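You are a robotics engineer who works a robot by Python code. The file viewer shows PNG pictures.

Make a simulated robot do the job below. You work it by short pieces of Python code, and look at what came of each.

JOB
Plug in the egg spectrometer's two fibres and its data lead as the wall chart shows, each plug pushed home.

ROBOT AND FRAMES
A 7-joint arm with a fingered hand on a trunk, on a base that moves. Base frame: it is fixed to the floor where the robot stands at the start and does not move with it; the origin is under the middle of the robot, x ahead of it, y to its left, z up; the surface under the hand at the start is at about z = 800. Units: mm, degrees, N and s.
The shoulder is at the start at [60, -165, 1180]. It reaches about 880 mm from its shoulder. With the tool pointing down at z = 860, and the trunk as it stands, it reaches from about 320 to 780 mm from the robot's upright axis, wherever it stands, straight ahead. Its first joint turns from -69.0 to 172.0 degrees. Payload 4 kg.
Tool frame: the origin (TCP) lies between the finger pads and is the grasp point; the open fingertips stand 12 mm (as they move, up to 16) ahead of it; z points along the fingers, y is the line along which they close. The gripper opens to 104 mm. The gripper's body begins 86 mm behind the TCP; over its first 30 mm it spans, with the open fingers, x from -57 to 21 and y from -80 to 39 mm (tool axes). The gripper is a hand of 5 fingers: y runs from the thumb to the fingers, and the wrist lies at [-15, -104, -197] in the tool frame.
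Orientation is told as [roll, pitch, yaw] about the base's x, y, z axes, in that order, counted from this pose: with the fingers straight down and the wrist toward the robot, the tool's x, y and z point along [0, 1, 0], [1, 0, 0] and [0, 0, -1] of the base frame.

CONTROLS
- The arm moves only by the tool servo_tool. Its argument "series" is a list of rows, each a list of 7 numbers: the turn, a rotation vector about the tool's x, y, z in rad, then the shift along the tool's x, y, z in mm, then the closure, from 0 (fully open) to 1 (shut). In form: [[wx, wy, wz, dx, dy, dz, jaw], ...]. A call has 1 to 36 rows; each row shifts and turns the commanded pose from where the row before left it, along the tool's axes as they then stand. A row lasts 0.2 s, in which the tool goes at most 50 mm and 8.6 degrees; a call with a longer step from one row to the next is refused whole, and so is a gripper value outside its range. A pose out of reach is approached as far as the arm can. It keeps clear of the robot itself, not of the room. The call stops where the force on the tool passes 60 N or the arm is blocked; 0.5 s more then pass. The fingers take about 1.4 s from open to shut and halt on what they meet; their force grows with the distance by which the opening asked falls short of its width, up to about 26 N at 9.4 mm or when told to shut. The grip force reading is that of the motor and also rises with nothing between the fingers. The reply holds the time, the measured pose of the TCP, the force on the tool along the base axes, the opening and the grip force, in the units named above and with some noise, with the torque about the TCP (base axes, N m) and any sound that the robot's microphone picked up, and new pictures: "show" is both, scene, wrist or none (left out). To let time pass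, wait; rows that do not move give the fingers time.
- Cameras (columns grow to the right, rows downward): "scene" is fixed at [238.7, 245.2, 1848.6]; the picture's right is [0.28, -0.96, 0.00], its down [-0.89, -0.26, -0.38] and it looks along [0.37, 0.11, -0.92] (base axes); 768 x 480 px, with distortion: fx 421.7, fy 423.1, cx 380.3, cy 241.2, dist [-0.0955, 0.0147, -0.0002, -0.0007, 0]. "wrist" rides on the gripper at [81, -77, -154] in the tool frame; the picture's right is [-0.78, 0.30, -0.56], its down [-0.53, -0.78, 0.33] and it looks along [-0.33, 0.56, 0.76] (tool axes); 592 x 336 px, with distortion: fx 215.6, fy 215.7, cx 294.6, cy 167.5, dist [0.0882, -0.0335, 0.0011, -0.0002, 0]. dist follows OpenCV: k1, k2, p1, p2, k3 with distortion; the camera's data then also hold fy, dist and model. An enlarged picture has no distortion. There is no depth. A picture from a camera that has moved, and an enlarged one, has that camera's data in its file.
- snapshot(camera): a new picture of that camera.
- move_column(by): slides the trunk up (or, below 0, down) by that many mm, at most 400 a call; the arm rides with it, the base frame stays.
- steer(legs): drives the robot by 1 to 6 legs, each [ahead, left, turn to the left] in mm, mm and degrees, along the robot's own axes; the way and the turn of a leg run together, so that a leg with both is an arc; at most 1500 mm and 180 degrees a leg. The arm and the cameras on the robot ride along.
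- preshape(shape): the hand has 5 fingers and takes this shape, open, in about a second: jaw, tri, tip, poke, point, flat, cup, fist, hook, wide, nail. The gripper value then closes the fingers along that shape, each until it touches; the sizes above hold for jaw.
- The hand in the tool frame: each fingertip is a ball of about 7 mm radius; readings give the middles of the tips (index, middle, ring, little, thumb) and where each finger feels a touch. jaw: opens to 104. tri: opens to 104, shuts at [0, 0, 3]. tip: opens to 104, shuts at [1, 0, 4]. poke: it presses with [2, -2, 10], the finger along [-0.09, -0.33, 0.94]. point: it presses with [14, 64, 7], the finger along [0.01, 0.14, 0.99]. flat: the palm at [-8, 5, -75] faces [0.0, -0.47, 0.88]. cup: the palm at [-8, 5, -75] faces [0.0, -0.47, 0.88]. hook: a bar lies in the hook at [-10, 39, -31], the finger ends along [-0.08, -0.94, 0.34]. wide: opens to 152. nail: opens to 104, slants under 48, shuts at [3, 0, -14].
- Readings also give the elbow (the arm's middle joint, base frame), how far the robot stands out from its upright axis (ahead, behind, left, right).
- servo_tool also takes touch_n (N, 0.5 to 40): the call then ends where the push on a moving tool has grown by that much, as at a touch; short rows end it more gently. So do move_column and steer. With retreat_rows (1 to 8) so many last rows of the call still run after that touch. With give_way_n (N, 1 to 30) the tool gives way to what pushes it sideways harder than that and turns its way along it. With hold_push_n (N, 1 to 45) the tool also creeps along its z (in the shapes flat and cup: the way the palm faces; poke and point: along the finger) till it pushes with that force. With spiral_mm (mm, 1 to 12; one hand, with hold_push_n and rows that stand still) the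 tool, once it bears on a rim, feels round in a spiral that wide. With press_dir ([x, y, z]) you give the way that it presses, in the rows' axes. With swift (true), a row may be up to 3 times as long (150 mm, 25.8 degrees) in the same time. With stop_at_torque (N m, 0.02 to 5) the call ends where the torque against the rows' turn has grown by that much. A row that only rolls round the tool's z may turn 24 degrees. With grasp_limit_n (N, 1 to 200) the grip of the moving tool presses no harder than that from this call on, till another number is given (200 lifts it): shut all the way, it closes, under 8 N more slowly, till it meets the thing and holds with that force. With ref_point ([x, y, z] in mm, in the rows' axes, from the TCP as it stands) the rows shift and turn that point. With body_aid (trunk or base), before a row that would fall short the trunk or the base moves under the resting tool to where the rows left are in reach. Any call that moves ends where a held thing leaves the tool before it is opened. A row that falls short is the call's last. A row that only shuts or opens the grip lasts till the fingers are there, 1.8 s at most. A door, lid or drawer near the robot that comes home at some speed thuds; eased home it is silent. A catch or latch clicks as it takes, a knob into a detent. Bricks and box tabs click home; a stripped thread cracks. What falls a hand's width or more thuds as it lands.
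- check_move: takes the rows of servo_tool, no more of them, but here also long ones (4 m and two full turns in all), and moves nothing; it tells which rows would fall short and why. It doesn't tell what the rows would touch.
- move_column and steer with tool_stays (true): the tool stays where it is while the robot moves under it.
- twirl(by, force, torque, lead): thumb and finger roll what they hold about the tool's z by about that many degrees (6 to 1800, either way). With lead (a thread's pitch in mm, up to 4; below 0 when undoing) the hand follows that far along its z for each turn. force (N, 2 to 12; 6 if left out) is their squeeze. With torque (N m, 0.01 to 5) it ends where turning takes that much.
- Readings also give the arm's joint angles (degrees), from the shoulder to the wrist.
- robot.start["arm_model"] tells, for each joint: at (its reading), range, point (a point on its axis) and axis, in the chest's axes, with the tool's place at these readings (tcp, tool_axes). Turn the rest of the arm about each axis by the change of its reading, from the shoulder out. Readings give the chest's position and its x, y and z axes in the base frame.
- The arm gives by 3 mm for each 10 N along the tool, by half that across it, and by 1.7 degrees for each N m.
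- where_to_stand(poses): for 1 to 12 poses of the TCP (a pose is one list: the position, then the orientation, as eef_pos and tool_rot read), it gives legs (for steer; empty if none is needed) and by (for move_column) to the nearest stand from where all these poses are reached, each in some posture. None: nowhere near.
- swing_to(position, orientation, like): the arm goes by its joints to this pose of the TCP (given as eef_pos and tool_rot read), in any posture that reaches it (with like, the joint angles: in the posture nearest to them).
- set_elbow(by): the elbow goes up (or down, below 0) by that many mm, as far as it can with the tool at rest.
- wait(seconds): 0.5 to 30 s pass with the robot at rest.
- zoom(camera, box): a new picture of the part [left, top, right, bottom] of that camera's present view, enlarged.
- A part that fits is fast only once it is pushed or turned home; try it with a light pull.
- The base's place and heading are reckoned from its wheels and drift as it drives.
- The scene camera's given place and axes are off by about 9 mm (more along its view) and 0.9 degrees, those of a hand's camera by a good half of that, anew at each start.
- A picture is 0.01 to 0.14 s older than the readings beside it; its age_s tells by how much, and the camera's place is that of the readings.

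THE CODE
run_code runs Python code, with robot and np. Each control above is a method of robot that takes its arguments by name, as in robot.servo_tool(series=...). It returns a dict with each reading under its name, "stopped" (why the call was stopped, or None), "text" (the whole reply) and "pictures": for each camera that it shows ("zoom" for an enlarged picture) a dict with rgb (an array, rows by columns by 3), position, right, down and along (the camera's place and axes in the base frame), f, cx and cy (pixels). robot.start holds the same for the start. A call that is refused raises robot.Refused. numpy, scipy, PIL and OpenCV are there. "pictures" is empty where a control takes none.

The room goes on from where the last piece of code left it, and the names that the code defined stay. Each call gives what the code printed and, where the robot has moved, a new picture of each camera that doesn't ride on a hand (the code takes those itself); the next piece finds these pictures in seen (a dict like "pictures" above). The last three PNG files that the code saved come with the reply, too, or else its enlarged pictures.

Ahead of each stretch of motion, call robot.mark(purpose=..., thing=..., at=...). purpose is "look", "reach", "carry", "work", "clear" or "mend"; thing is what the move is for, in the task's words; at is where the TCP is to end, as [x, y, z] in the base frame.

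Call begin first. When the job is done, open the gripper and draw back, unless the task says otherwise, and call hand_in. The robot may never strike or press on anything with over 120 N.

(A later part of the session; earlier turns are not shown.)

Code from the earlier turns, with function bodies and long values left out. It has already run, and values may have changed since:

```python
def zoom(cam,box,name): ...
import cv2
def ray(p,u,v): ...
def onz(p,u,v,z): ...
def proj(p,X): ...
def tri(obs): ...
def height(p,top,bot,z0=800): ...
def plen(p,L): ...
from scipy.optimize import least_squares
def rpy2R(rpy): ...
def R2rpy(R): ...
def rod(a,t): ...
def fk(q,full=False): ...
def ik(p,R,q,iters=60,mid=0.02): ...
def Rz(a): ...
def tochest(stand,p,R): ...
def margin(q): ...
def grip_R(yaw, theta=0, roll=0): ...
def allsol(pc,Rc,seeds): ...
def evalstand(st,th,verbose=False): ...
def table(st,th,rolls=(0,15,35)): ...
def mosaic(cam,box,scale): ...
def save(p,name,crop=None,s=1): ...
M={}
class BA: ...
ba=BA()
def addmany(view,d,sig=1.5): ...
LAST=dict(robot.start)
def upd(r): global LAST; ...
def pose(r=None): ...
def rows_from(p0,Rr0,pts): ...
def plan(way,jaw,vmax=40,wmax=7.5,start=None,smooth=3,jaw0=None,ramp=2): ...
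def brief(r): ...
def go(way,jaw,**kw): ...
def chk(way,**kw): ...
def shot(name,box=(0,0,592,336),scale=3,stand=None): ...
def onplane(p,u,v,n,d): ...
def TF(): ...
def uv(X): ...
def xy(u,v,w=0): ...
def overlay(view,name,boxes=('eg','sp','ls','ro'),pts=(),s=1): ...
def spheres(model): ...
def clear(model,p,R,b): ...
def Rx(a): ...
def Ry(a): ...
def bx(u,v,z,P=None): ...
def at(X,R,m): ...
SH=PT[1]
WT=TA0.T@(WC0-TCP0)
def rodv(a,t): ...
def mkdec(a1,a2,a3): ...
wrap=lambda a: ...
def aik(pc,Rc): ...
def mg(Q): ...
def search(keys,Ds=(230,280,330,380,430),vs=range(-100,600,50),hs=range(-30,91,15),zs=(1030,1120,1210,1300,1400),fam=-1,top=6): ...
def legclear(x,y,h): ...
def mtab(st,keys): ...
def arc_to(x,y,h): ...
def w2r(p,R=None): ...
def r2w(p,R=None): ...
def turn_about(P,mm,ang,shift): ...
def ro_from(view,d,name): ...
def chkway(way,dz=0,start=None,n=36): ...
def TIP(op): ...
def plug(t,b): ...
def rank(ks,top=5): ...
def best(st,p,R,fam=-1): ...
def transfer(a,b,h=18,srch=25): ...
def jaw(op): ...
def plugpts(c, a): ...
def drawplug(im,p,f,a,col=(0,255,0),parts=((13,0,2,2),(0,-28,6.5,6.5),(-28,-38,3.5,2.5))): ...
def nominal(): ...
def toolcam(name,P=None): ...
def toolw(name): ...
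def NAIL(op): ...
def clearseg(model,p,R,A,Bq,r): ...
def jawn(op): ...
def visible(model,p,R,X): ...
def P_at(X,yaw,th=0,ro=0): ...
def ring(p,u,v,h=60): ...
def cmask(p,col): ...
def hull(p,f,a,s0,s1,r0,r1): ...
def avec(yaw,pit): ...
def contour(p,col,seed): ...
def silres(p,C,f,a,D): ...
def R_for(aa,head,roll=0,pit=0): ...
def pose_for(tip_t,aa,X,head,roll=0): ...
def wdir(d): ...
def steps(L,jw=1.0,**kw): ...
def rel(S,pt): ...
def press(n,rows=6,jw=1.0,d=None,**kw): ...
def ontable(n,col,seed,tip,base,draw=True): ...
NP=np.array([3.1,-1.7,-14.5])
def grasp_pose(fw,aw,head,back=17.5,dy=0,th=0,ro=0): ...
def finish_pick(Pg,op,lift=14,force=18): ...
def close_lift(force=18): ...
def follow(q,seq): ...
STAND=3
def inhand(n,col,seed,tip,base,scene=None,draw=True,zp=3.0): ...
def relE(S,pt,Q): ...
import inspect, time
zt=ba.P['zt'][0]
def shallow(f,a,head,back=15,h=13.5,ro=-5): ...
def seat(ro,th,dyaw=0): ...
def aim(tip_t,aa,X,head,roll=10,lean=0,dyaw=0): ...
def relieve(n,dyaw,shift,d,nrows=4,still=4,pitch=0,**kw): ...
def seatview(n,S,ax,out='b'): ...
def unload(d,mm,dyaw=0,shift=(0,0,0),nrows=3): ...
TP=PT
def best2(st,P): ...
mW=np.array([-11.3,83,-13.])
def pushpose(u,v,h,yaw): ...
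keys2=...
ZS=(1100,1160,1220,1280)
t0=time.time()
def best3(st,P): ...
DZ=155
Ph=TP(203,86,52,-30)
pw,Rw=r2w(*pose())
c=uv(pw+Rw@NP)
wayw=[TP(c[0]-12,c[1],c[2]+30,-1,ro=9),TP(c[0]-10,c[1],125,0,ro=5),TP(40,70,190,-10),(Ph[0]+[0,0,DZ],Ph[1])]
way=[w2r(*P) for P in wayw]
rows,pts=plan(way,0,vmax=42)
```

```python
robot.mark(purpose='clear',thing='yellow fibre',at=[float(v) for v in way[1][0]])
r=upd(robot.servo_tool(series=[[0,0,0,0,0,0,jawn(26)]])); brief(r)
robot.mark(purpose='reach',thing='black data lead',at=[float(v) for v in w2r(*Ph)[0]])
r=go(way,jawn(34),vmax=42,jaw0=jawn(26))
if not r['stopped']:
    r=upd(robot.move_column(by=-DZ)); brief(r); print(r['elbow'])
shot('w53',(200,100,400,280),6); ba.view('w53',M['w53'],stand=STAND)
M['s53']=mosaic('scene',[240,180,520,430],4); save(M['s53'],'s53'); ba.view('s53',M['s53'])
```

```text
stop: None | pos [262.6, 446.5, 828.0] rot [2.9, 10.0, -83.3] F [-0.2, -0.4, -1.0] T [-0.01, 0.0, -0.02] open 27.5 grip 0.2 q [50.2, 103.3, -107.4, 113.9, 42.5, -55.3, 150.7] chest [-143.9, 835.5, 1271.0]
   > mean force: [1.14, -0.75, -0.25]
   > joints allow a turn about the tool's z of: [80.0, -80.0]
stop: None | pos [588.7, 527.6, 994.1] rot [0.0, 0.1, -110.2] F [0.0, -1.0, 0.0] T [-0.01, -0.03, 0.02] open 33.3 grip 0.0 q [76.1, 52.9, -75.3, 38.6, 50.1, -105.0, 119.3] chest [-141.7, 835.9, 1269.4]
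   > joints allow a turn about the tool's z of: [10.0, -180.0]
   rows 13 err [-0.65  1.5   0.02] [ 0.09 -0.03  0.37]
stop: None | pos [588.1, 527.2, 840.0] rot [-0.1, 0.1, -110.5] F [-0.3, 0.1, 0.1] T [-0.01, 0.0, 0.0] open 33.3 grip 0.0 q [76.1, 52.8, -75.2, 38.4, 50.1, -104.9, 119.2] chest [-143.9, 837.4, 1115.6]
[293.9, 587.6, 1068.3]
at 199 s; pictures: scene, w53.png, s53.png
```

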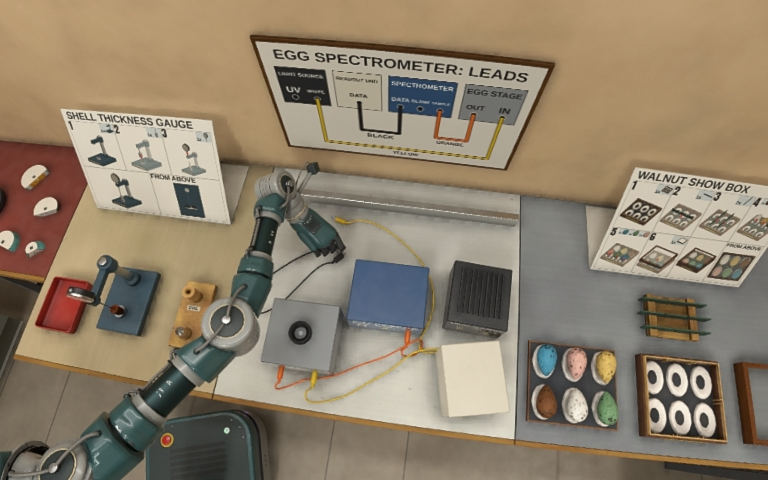

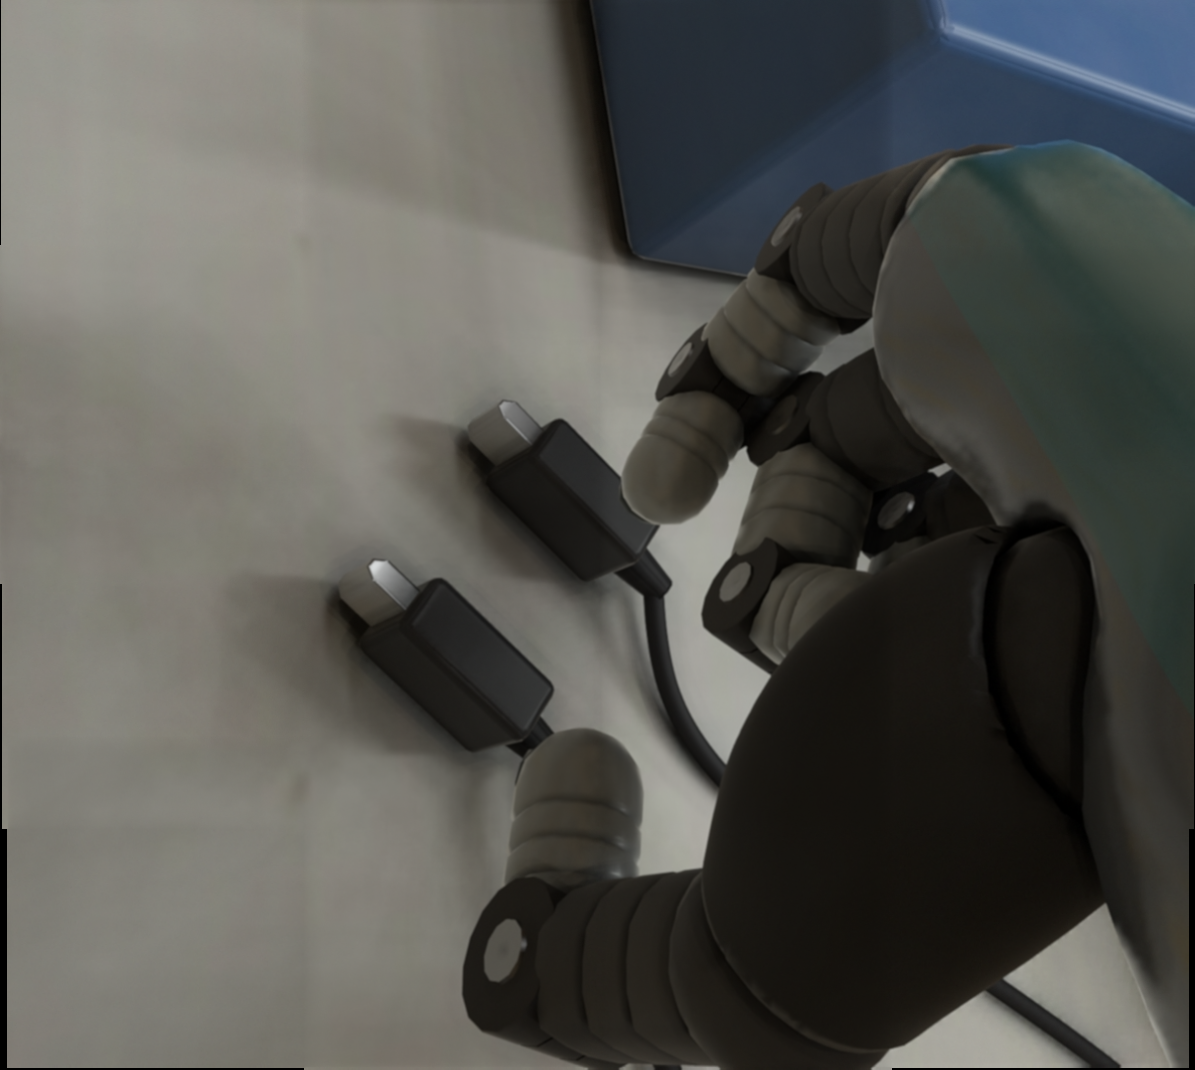

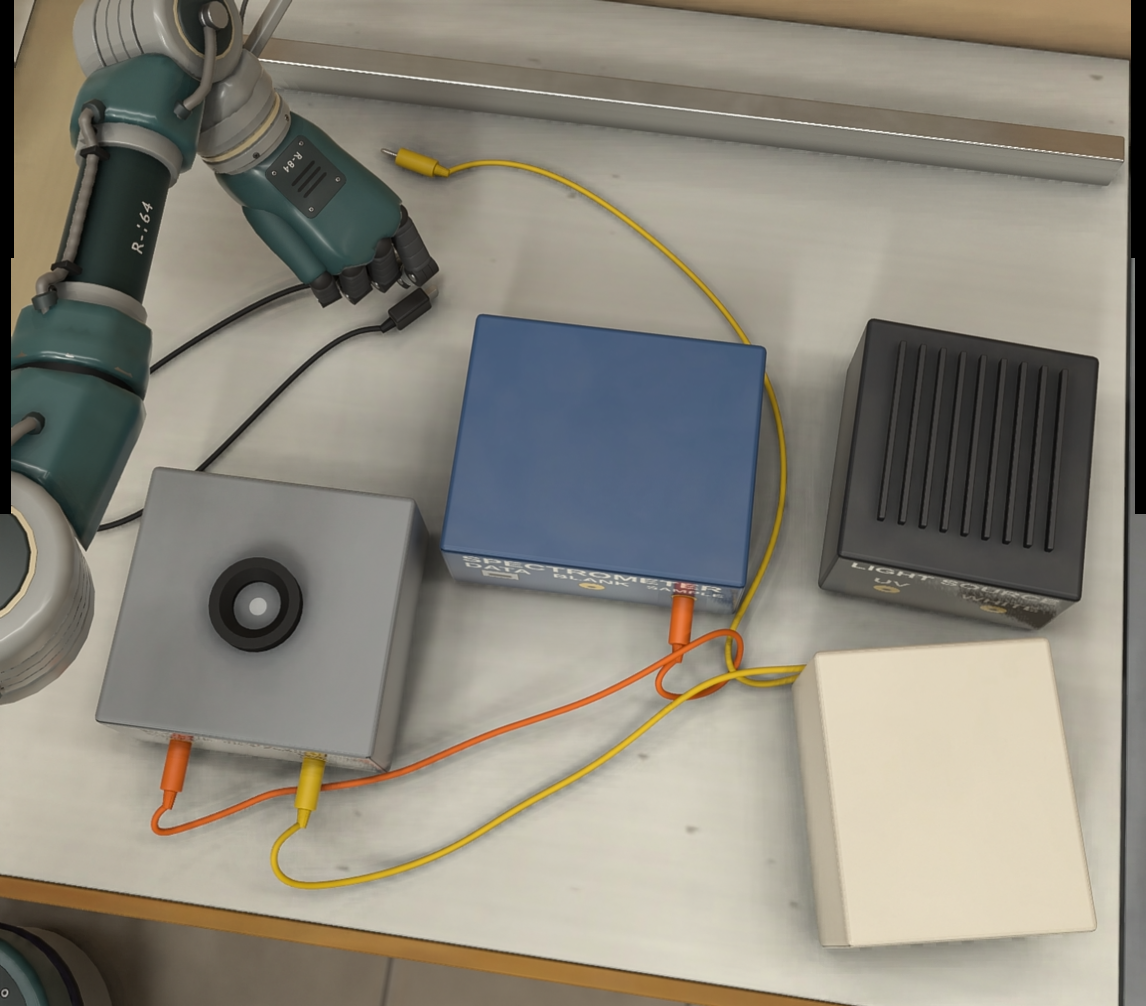

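```python
def gam(im,g=0.6): return (255*(im/255.)**g).astype(np.uint8)
save(gam(M['w53']['rgb']),'a',crop=(320,540,580,780),s=4)
save(gam(M['w53']['rgb']),'b',crop=(450,380,710,620),s=4)
save(gam(M['w41']['rgb']),'c',crop=(590,710,760,820),s=5)
```

```text
at 199 s; pictures: a.png, b.png, c.png
```

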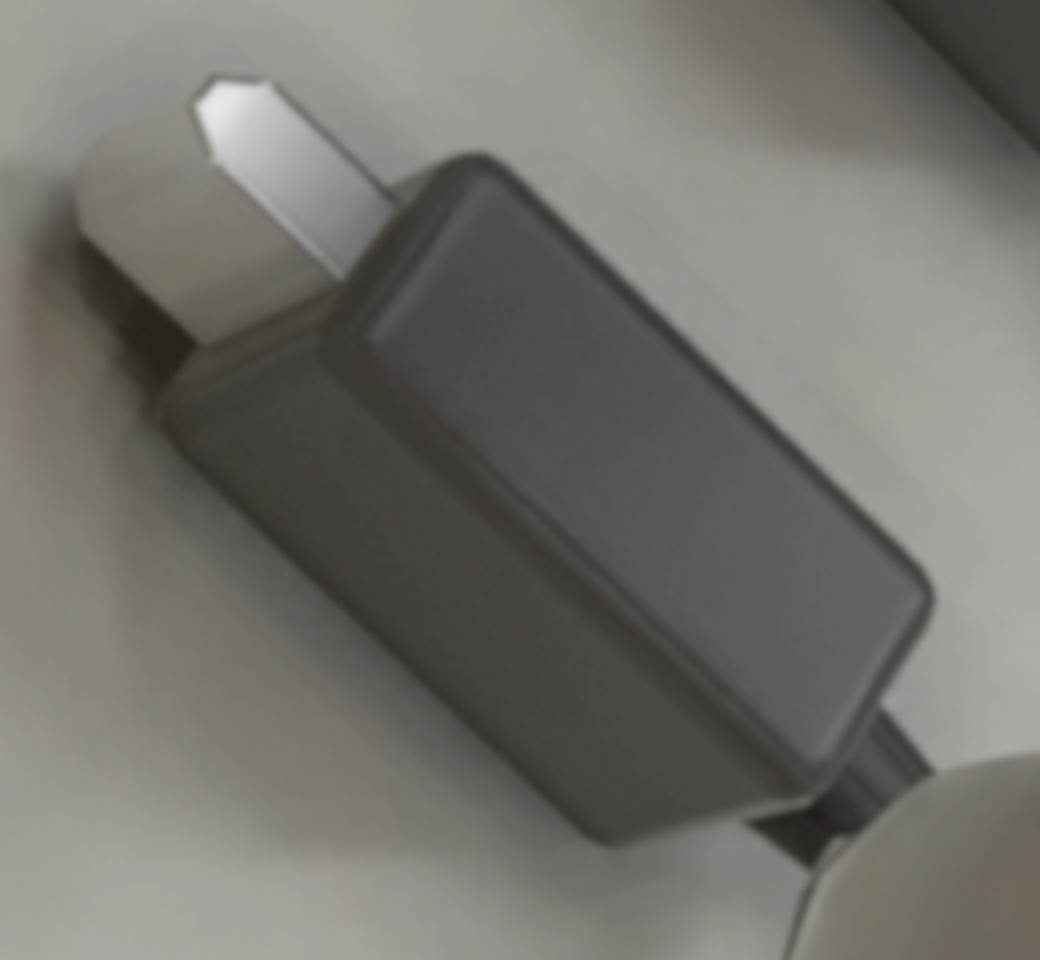

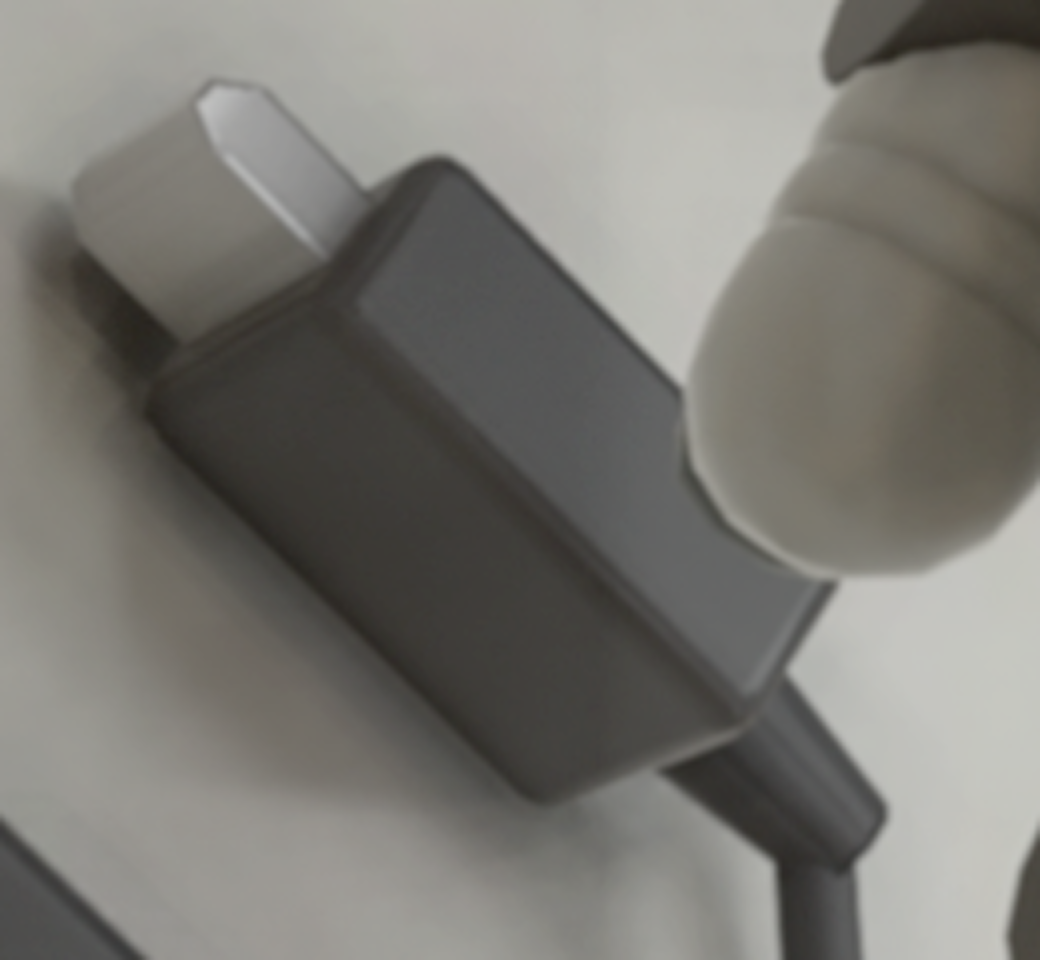

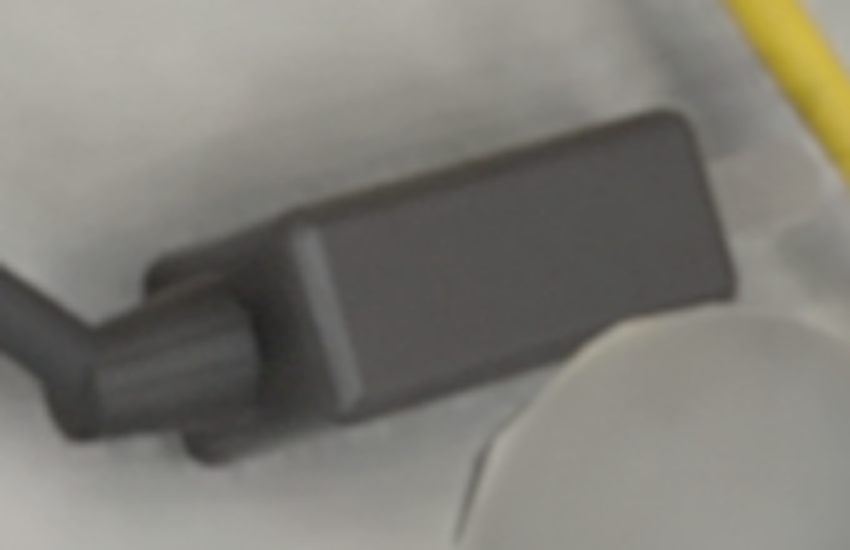

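```python
addmany('w53',{'sp tBL':(940,30)},sig=3); ba.solve()
def cr(o,s,d): return {k:(o[0]+(v[0]+0.5)/s-0.5,o[1]+(v[1]+0.5)/s-0.5) for k,v in d.items()}
o53=cr((320,540),4,{'tFL':(330,347),'tFR':(475,138),'tBR':(943,590),'tBL':(810,792),'bBL':(605,858),'bFL':(143,410),'stL':(213,162),'stR':(272,84),'sbL':(82,230),'etL':(192,103),'etR':(215,78)})
o41=cr((590,710),5,{'tBL':(295,215),'tFL':(685,99),'tFR':(741,292),'tBR':(345,426),'bBL':(137,268),'bBR':(195,470)})
o2=cr((450,380),4,{'tFL':(330,297),'tFR':(440,142),'tBL':(750,722),'bBL':(540,815),'bFL':(135,400),'stL':(215,150),'stR':(262,90),'etL':(194,103),'etR':(212,80)})
def kpt(k,D):
    L,T,Wd,tl,tt,tw,sl,et=D
    if k[0] in 'tb': return np.array([0 if k[1]=='F' else -L,(T/2 if k[2]=='L' else -T/2),(Wd/2 if k[0]=='t' else -Wd/2)])
    if k[0]=='s': return np.array([sl,tt/2*(1 if k[2]=='L' else -1),tw/2*(1 if k[1]=='t' else -1)])
    return np.array([tl,et/2*(1 if k[2]=='L' else -1),(tw/2-(tt-et)/2)*(1 if k[1]=='t' else -1)])
def rf(x):
    D=x[6:14]; r=[]
    for ob,view,xx,off in((o53,'w53',x[:3],0),(o41,'w41',x[:3],1),(o2,'w53',x[3:6],0)):
        p=ba.camd(view)
        for k,px in ob.items(): r.append(proj(p,Rz(xx[2])@kpt(k,D)+[xx[0]+off*x[14],xx[1]+off*x[15],zt+D[2]/2])-px)
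    return np.concatenate(r+[x[14:]*0.5])
o=least_squares(rf,np.r_[603,514,-35,579,481,-35,26,10,16,9,4.5,12,7,1.5,0,0]); print(o.x,np.sqrt(np.mean(o.fun**2)))
KD=o.x[6:14]; fk1=np.r_[o.x[:2],zt+KD[2]/2]; hk1=o.x[2]; fk2=np.r_[o.x[3:5],zt+KD[2]/2]; hk2=o.x[5]
print(uv(fk1),uv(fk2), uv(fk1-13*avec(hk1,0)),uv(fk2-13*avec(hk2,0)),hk1-TF()[2],hk2-TF()[2])
```

```text
rms 0.76 n 247
  res ('w0', ('ro', 'bFR')) [-9.3  -0.79]
[603.79 513.42 -34.61 581.23 480.77 -34.51  26.69  10.65  16.35   9.16   3.96  12.4    7.32   1.76  -1.08   0.79] 1.0457790251217594
[212.64  75.42   8.28] [185.15  46.8    8.28] [203.26  84.43   8.28] [175.75  55.79   8.28] -43.82691740917189 -43.72595727520077
at 199 s; pictures: none, as the robot has not moved
```

```python
IT=np.array([2.8,21.1,-14.1])
def topple_way(fk_,hk,head_t,side=1):
    a=avec(hk,0); l=np.cross([0,0,1.],a); c=np.r_[(fk_-15*a)[:2],zt]; R=grip_R(head_t,0,0)
    return [at(c+l*(x-KD[1]/2)+[0,0,h],R,IT) for x,h in((-9.5,30),(-9.5,15.5),(-7,15.5),(2,19),(9,19.8))]
tw=topple_way(fk1,hk1,TF()[2]-31)
a2=avec(hk2,0); l2=np.cross([0,0,1.],a2)
print([clearseg(NAIL(28),*P,fk2+l2*4.3+[0,0,7.2],fk2+l2*4.3+[0,0,7.2]-26*a2,1) for P in tw],[clear(NAIL(28),*P,'sp') for P in tw])
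way=[w2r(*P) for P in tw]
chk(way,vmax=8,smooth=0)
robot.mark(purpose='work',thing='black data lead',at=[float(v) for v in way[-1][0]])
p0,R0_=pose()
pts=[((p0+way[0][0])/2,way[0][1],jawn(28)),(way[0][0],way[0][1],jawn(28)),((way[0][0]+2*way[1][0])/3,way[0][1],jawn(28)),(way[1][0],way[1][1],jawn(28)),(way[2][0],way[2][1],jawn(28)),((way[2][0]+way[3][0])/2,way[2][1],jawn(28)),(way[3][0],way[3][1],jawn(28)),(way[4][0],way[4][1],jawn(28))]
r=upd(robot.servo_tool(series=rows_from(p0,R0_,pts),touch_n=3)); brief(r)
shot('w54',(200,100,400,280),6); ba.view('w54',M['w54'],stand=STAND)
```

```text
[(14.1, 0), (3.2, 0), (5.4, 0), (15.1, 0), (21.8, 0)] [(57.1, 0), (57.1, 0), (59.5, 0), (68.4, 0), (75.3, 0)]
10 rows: every row is in reach
fingertips at the last pose, as now bent (base frame): [[593.0, 527.0, 821.0], [593.0, 557.0, 854.0], [580.0, 565.0, 862.0], [570.0, 570.0, 869.0], [610.0, 573.0, 822.0]]
stop: None | pos [600.5, 550.1, 806.3] rot [0.0, -0.3, -111.3] F [0.1, 0.1, -0.2] T [0.0, 0.02, 0.0] open 28.6 grip 0.0 q [74.8, 44.4, -74.8, 25.9, 48.6, -100.4, 118.4] chest [-143.6, 837.9, 1115.7]
   > joints allow a turn about the tool's z of: [0.0, -170.0]
at 202 s; pictures: scene, w54.png
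```

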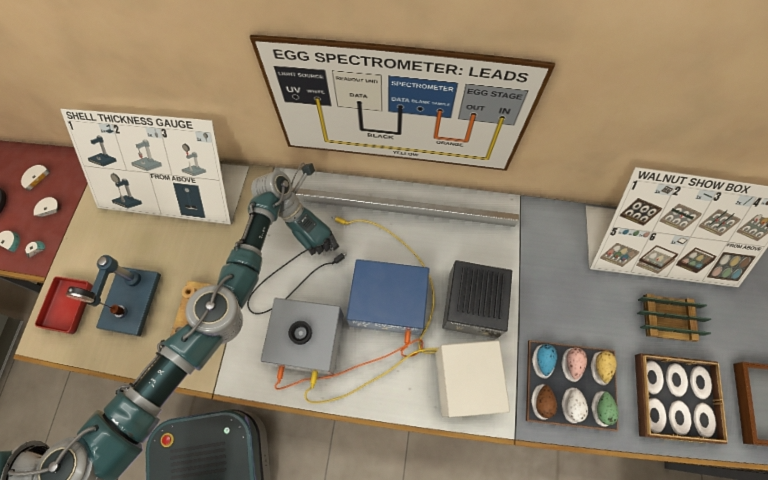

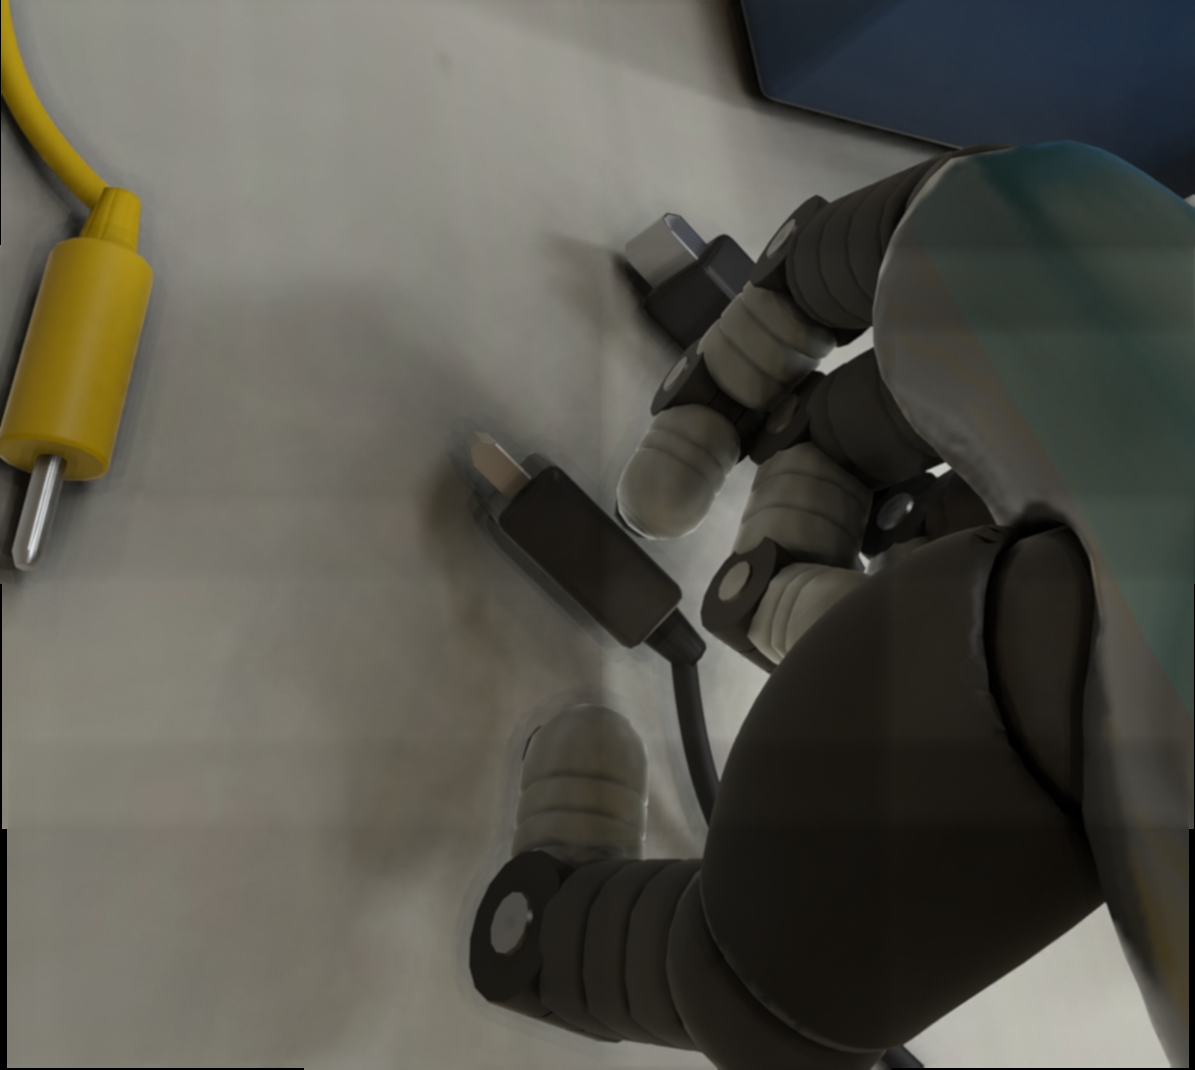

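```python
save(gam(M['w54']['rgb']),'a',crop=(450,410,730,690),s=4)
```

```text
at 202 s; pictures: a.png
```

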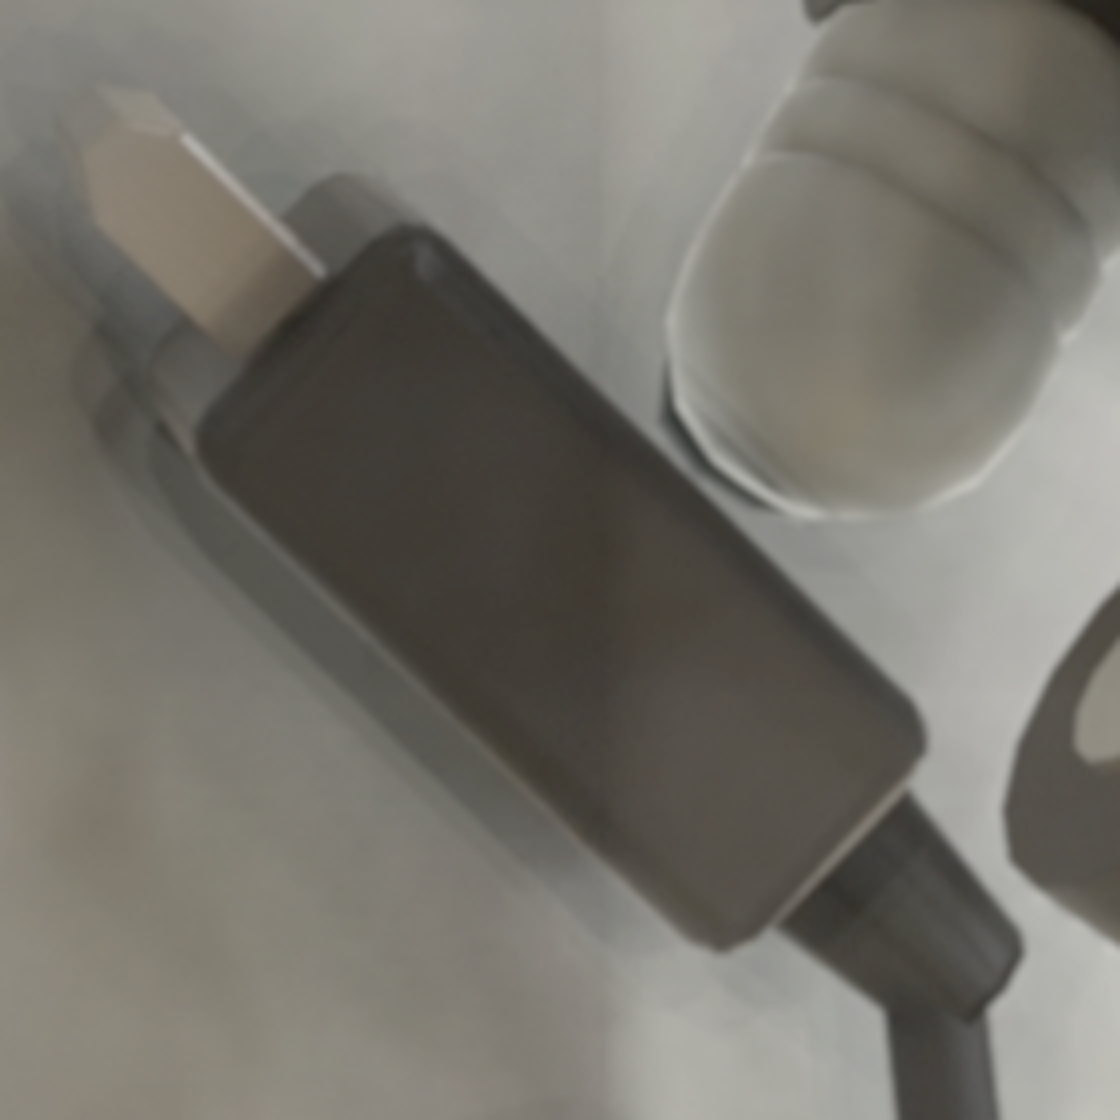

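```python
shot('w55',(230,130,400,280),6); ba.view('w55',M['w55'],stand=STAND)
save(gam(M['w55']['rgb']),'a',crop=(230,200,630,600),s=2.5)
```

```text
at 202 s; pictures: w55.png, a.png
```

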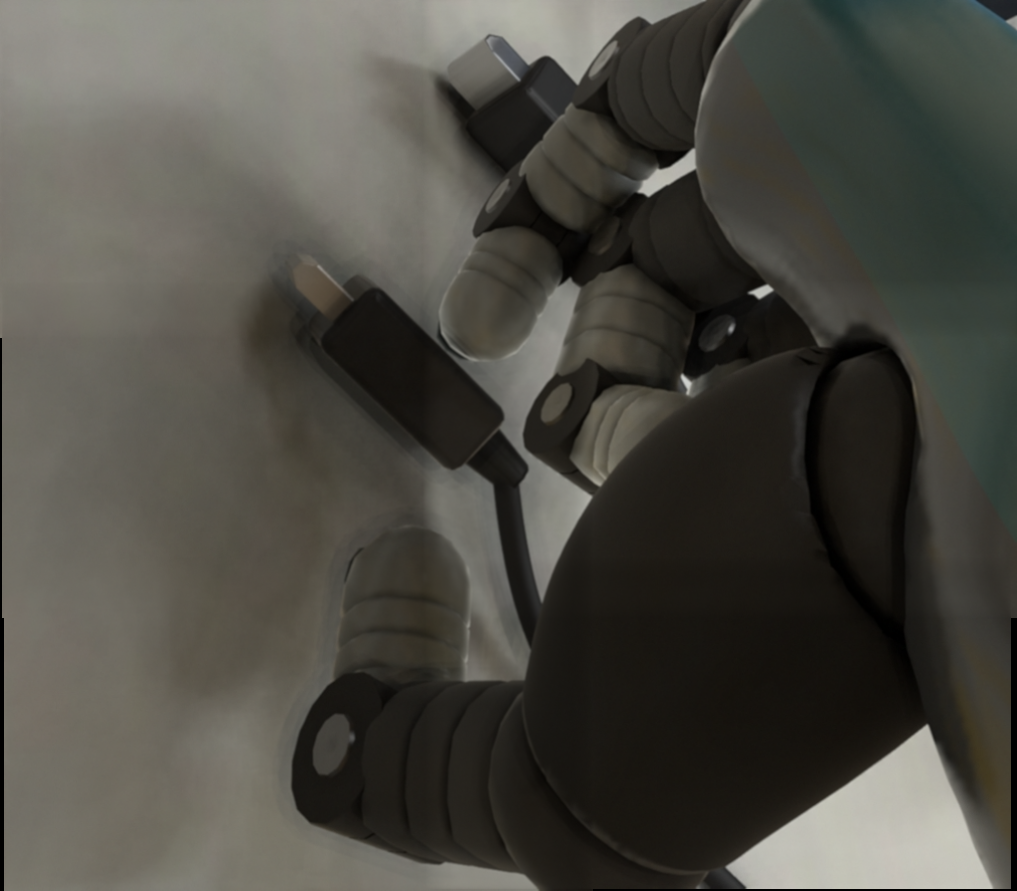

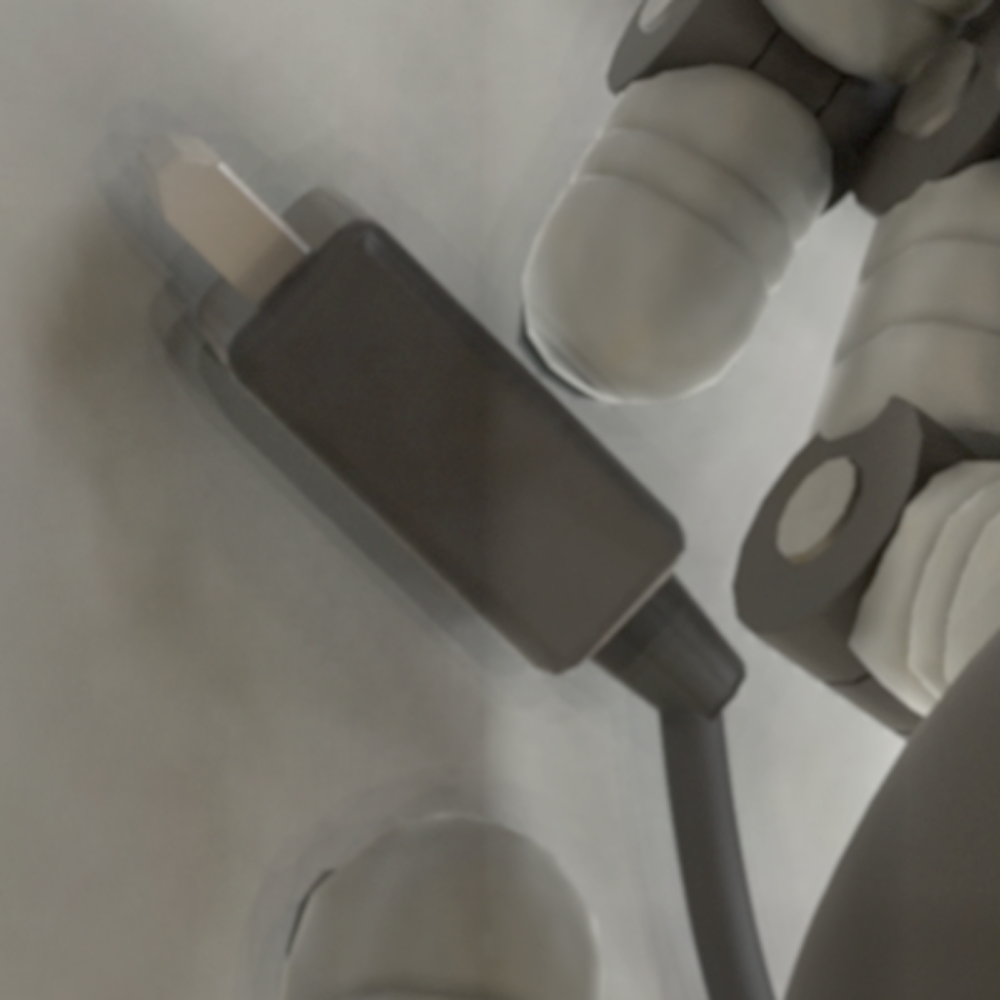

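```python
def Rk(hd,roll,pit=0): return Rz(hd)@rod([0,1,0],np.radians(pit))@rod([1,0,0],np.radians(roll))
def drawk(im,p,f,R,col=(0,255,0)):
    for ks in(['tFL','tFR','tBR','tBL','tFL','bFL','bBL','tBL'],['bFL','bFR','tFR'],['bFR','bBR','tBR'],['bBR','bBL'],['stL','stR','etR','etL','stL','sbL','ebL','etL'],['sbL','sbR','stR']):
        X=np.array([f+R@kpt(k,KD) for k in ks]); cv2.polylines(im,[(proj(p,X)*16).astype(np.int32)],False,col,1,cv2.LINE_AA,4)
def fitk_table(view,ob,x0,crop):
    p=ba.camd(view)
    def mk(x):
        R=Rk(x[2],x[3]); h=abs(np.cos(np.radians(x[3])))*KD[2]/2+abs(np.sin(np.radians(x[3])))*KD[1]/2; return np.r_[x[:2],zt+h],R
    def rf(x):
        f,R=mk(x); return np.concatenate([proj(p,f+R@kpt(k,KD))-px for k,px in ob.items()])
    o=least_squares(rf,x0); f,R=mk(o.x); print(o.x,'rms',np.sqrt(np.mean(o.fun**2)).round(2),'uv',uv(f))
    im=gam(p['rgb']); drawk(im,p,f,R); save(im,'fk',crop=crop,s=2.5); return f,R,o.x
ob=cr((230,200),2.5,{'tFL':(225,355),'tFR':(365,212),'tBR':(693,540),'tBL':(553,682),'stL':(162,215),'stR':(222,162)})
f_,R_,x_=fitk_table('w55',ob,[610,525,-35,-30],(230,200,630,600))
a1=avec(hk1,0); l1=np.cross([0,0,1.],a1); pw,Rw=toolw('w55'); it=pw+Rw@np.array(LAST['fingertips'][0])
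print('plug shift left',(f_-fk1)@l1,'fwd',(f_-fk1)@a1,'index x,h',(it-fk1)@l1+KD[1]/2,it[2]-zt,'along',(it-fk1)@a1)
```

```text
[613.63 525.6  -35.44 -33.05] rms 1.38 uv [224.31  85.86   9.86]
plug shift left 15.60937591759611 fwd 1.1880553167849515 index x,h 8.674729214264527 20.728440973183865 along -16.10870978220823
at 202 s; pictures: fk.png
```

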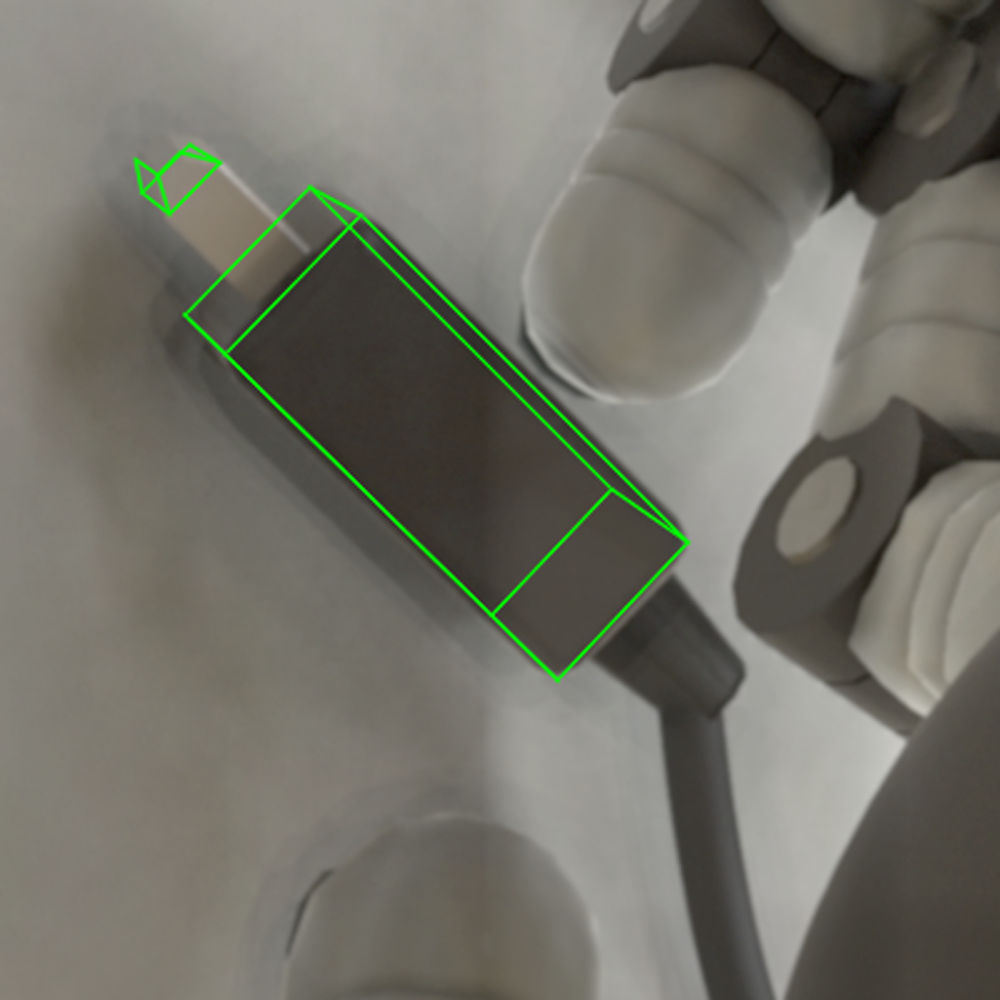

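```python
c=np.r_[(fk1-13*a1)[:2],zt]
def kw(x,h,hd): return at(c+l1*(x-KD[1]/2)+[0,0,h],grip_R(TF()[2]+hd,0,0),IT)
tw=[kw(14,20,-29),kw(19,19.2,-27),kw(24,18.6,-25)]
way=[w2r(*P) for P in tw]
chkway(way)
for P in way+[w2r(*TP(217,102,7,-30)),w2r(*TP(217,102,7,-36))]:
    pc,Rc=tochest((-143.6,837.9,27.2,1115.7),*P); print(np.linalg.norm(pc+Rc@WT-SH).round())
chkway([w2r(*TP(217,102,7,-32))])
```

```text
dz 0 rows->way [0, 1, 2] 
     every row is in reach
652.0
651.0
649.0
655.0
666.0
dz 0 rows->way [0] 
     every row is in reach
at 202 s; pictures: scene
```

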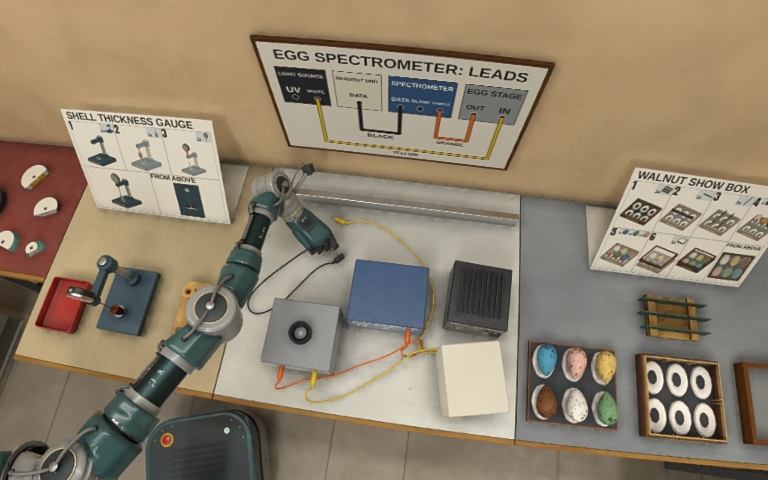

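```python
tw=[kw(12.5,21,-30),kw(16.5,20.5,-28.5),kw(20.5,19.5,-27)]
way=[w2r(*P) for P in tw]
r=upd(robot.servo_tool(series=rows_from(*pose(),[(P[0],P[1],jawn(28)) for P in way]),touch_n=2.5)); brief(r)
shot('w56',(230,130,400,280),6); ba.view('w56',M['w56'],stand=STAND)
save(gam(M['w56']['rgb']),'a',crop=(230,200,630,600),s=2.5)
```

```text
stop: None | pos [606.3, 557.6, 807.6] rot [-0.1, 0.1, -107.8] F [0.5, 0.0, 0.9] T [0.03, -0.02, 0.01] open 28.8 grip 0.0 q [74.6, 44.8, -74.7, 28.2, 48.2, -99.6, 116.7] chest [-143.7, 837.7, 1115.7]
   > joints allow a turn about the tool's z of: [0.0, -170.0]
at 204 s; pictures: scene, w56.png, a.png
```

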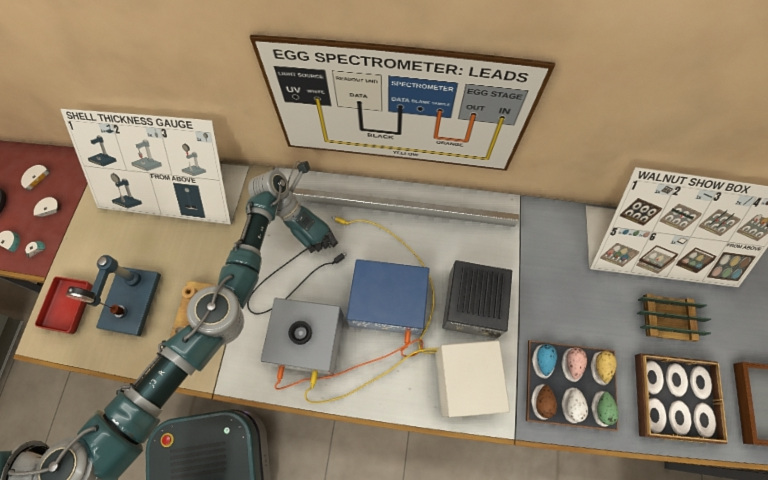

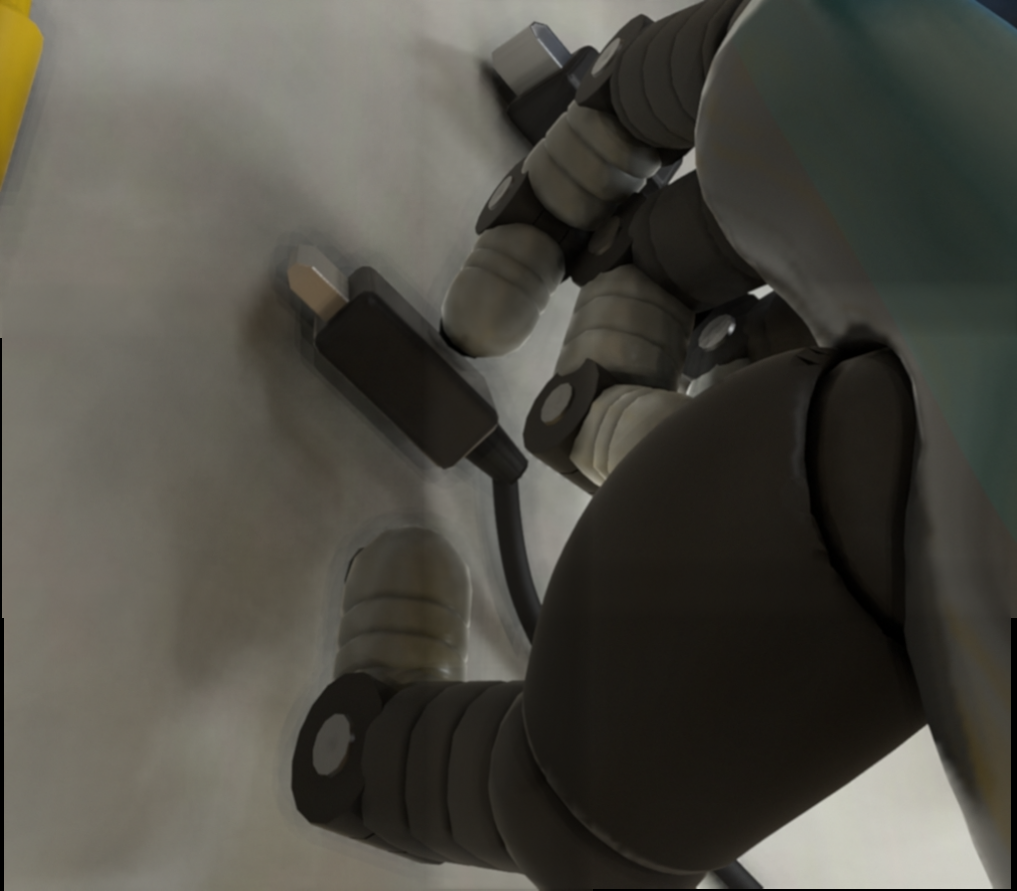

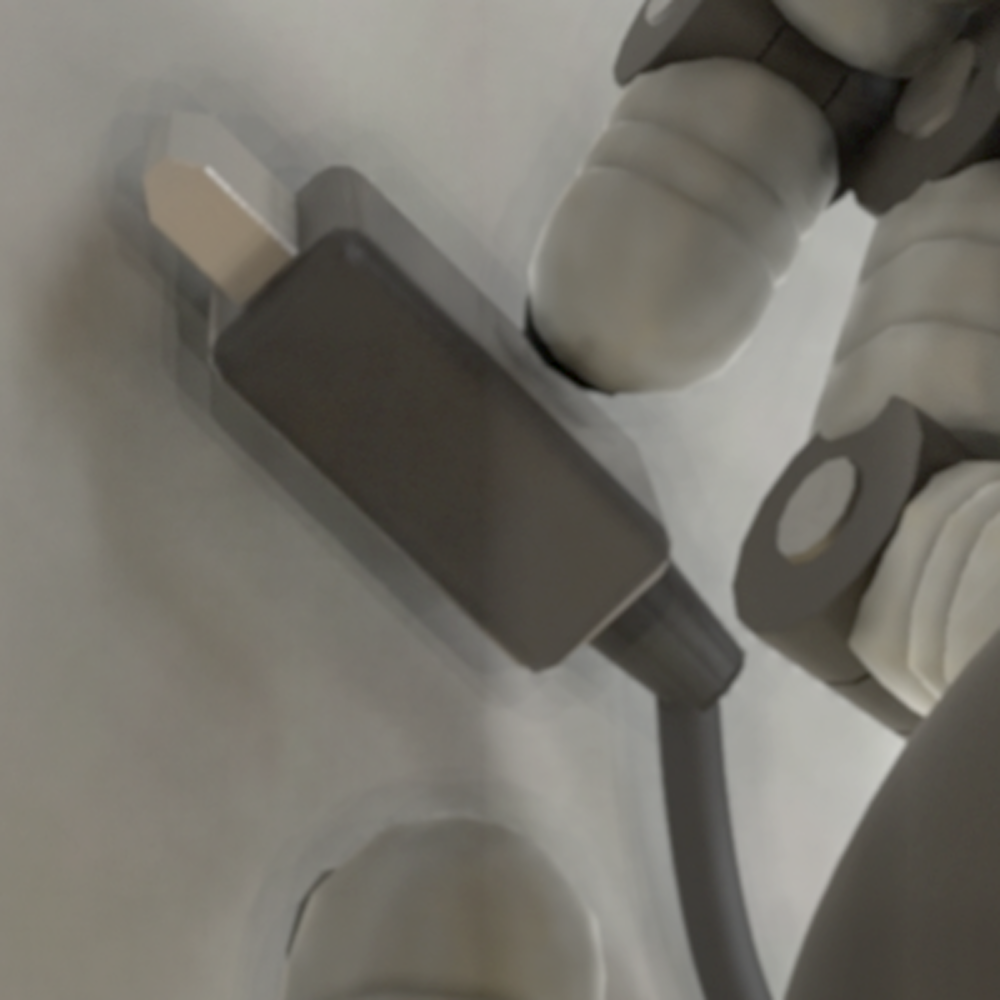

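```python
ob=cr((230,200),2.5,{'tFL':(208,355),'tFR':(345,220),'tBR':(676,552),'tBL':(538,680),'stL':(152,218),'stR':(208,165),'bFR':(338,157)})
f_,R_,x_=fitk_table('w56',ob,[618,532,-35,-45],(230,200,630,600))
pw,Rw=toolw('w56'); it=pw+Rw@np.array(LAST['fingertips'][0])
print('plug shift left',(f_-fk1)@l1,'fwd',(f_-fk1)@a1,'index x,h',(it-fk1)@l1+KD[1]/2,it[2]-zt,'in plug frame',R_.T@(it-f_))
M['s56']=mosaic('scene',[240,200,368,340],6); save(M['s56'],'s56'); ba.view('s56',M['s56'])
```

```text
[619.86 532.35 -31.63 -44.42] rms 1.15 uv [231.54  91.53   9.67]
plug shift left 24.711744906809606 fwd 2.4792412786451887 index x,h 17.908928337168607 21.019718981845813 in plug frame [-17.31 -16.05   0.31]
at 204 s; pictures: fk.png, s56.png
```

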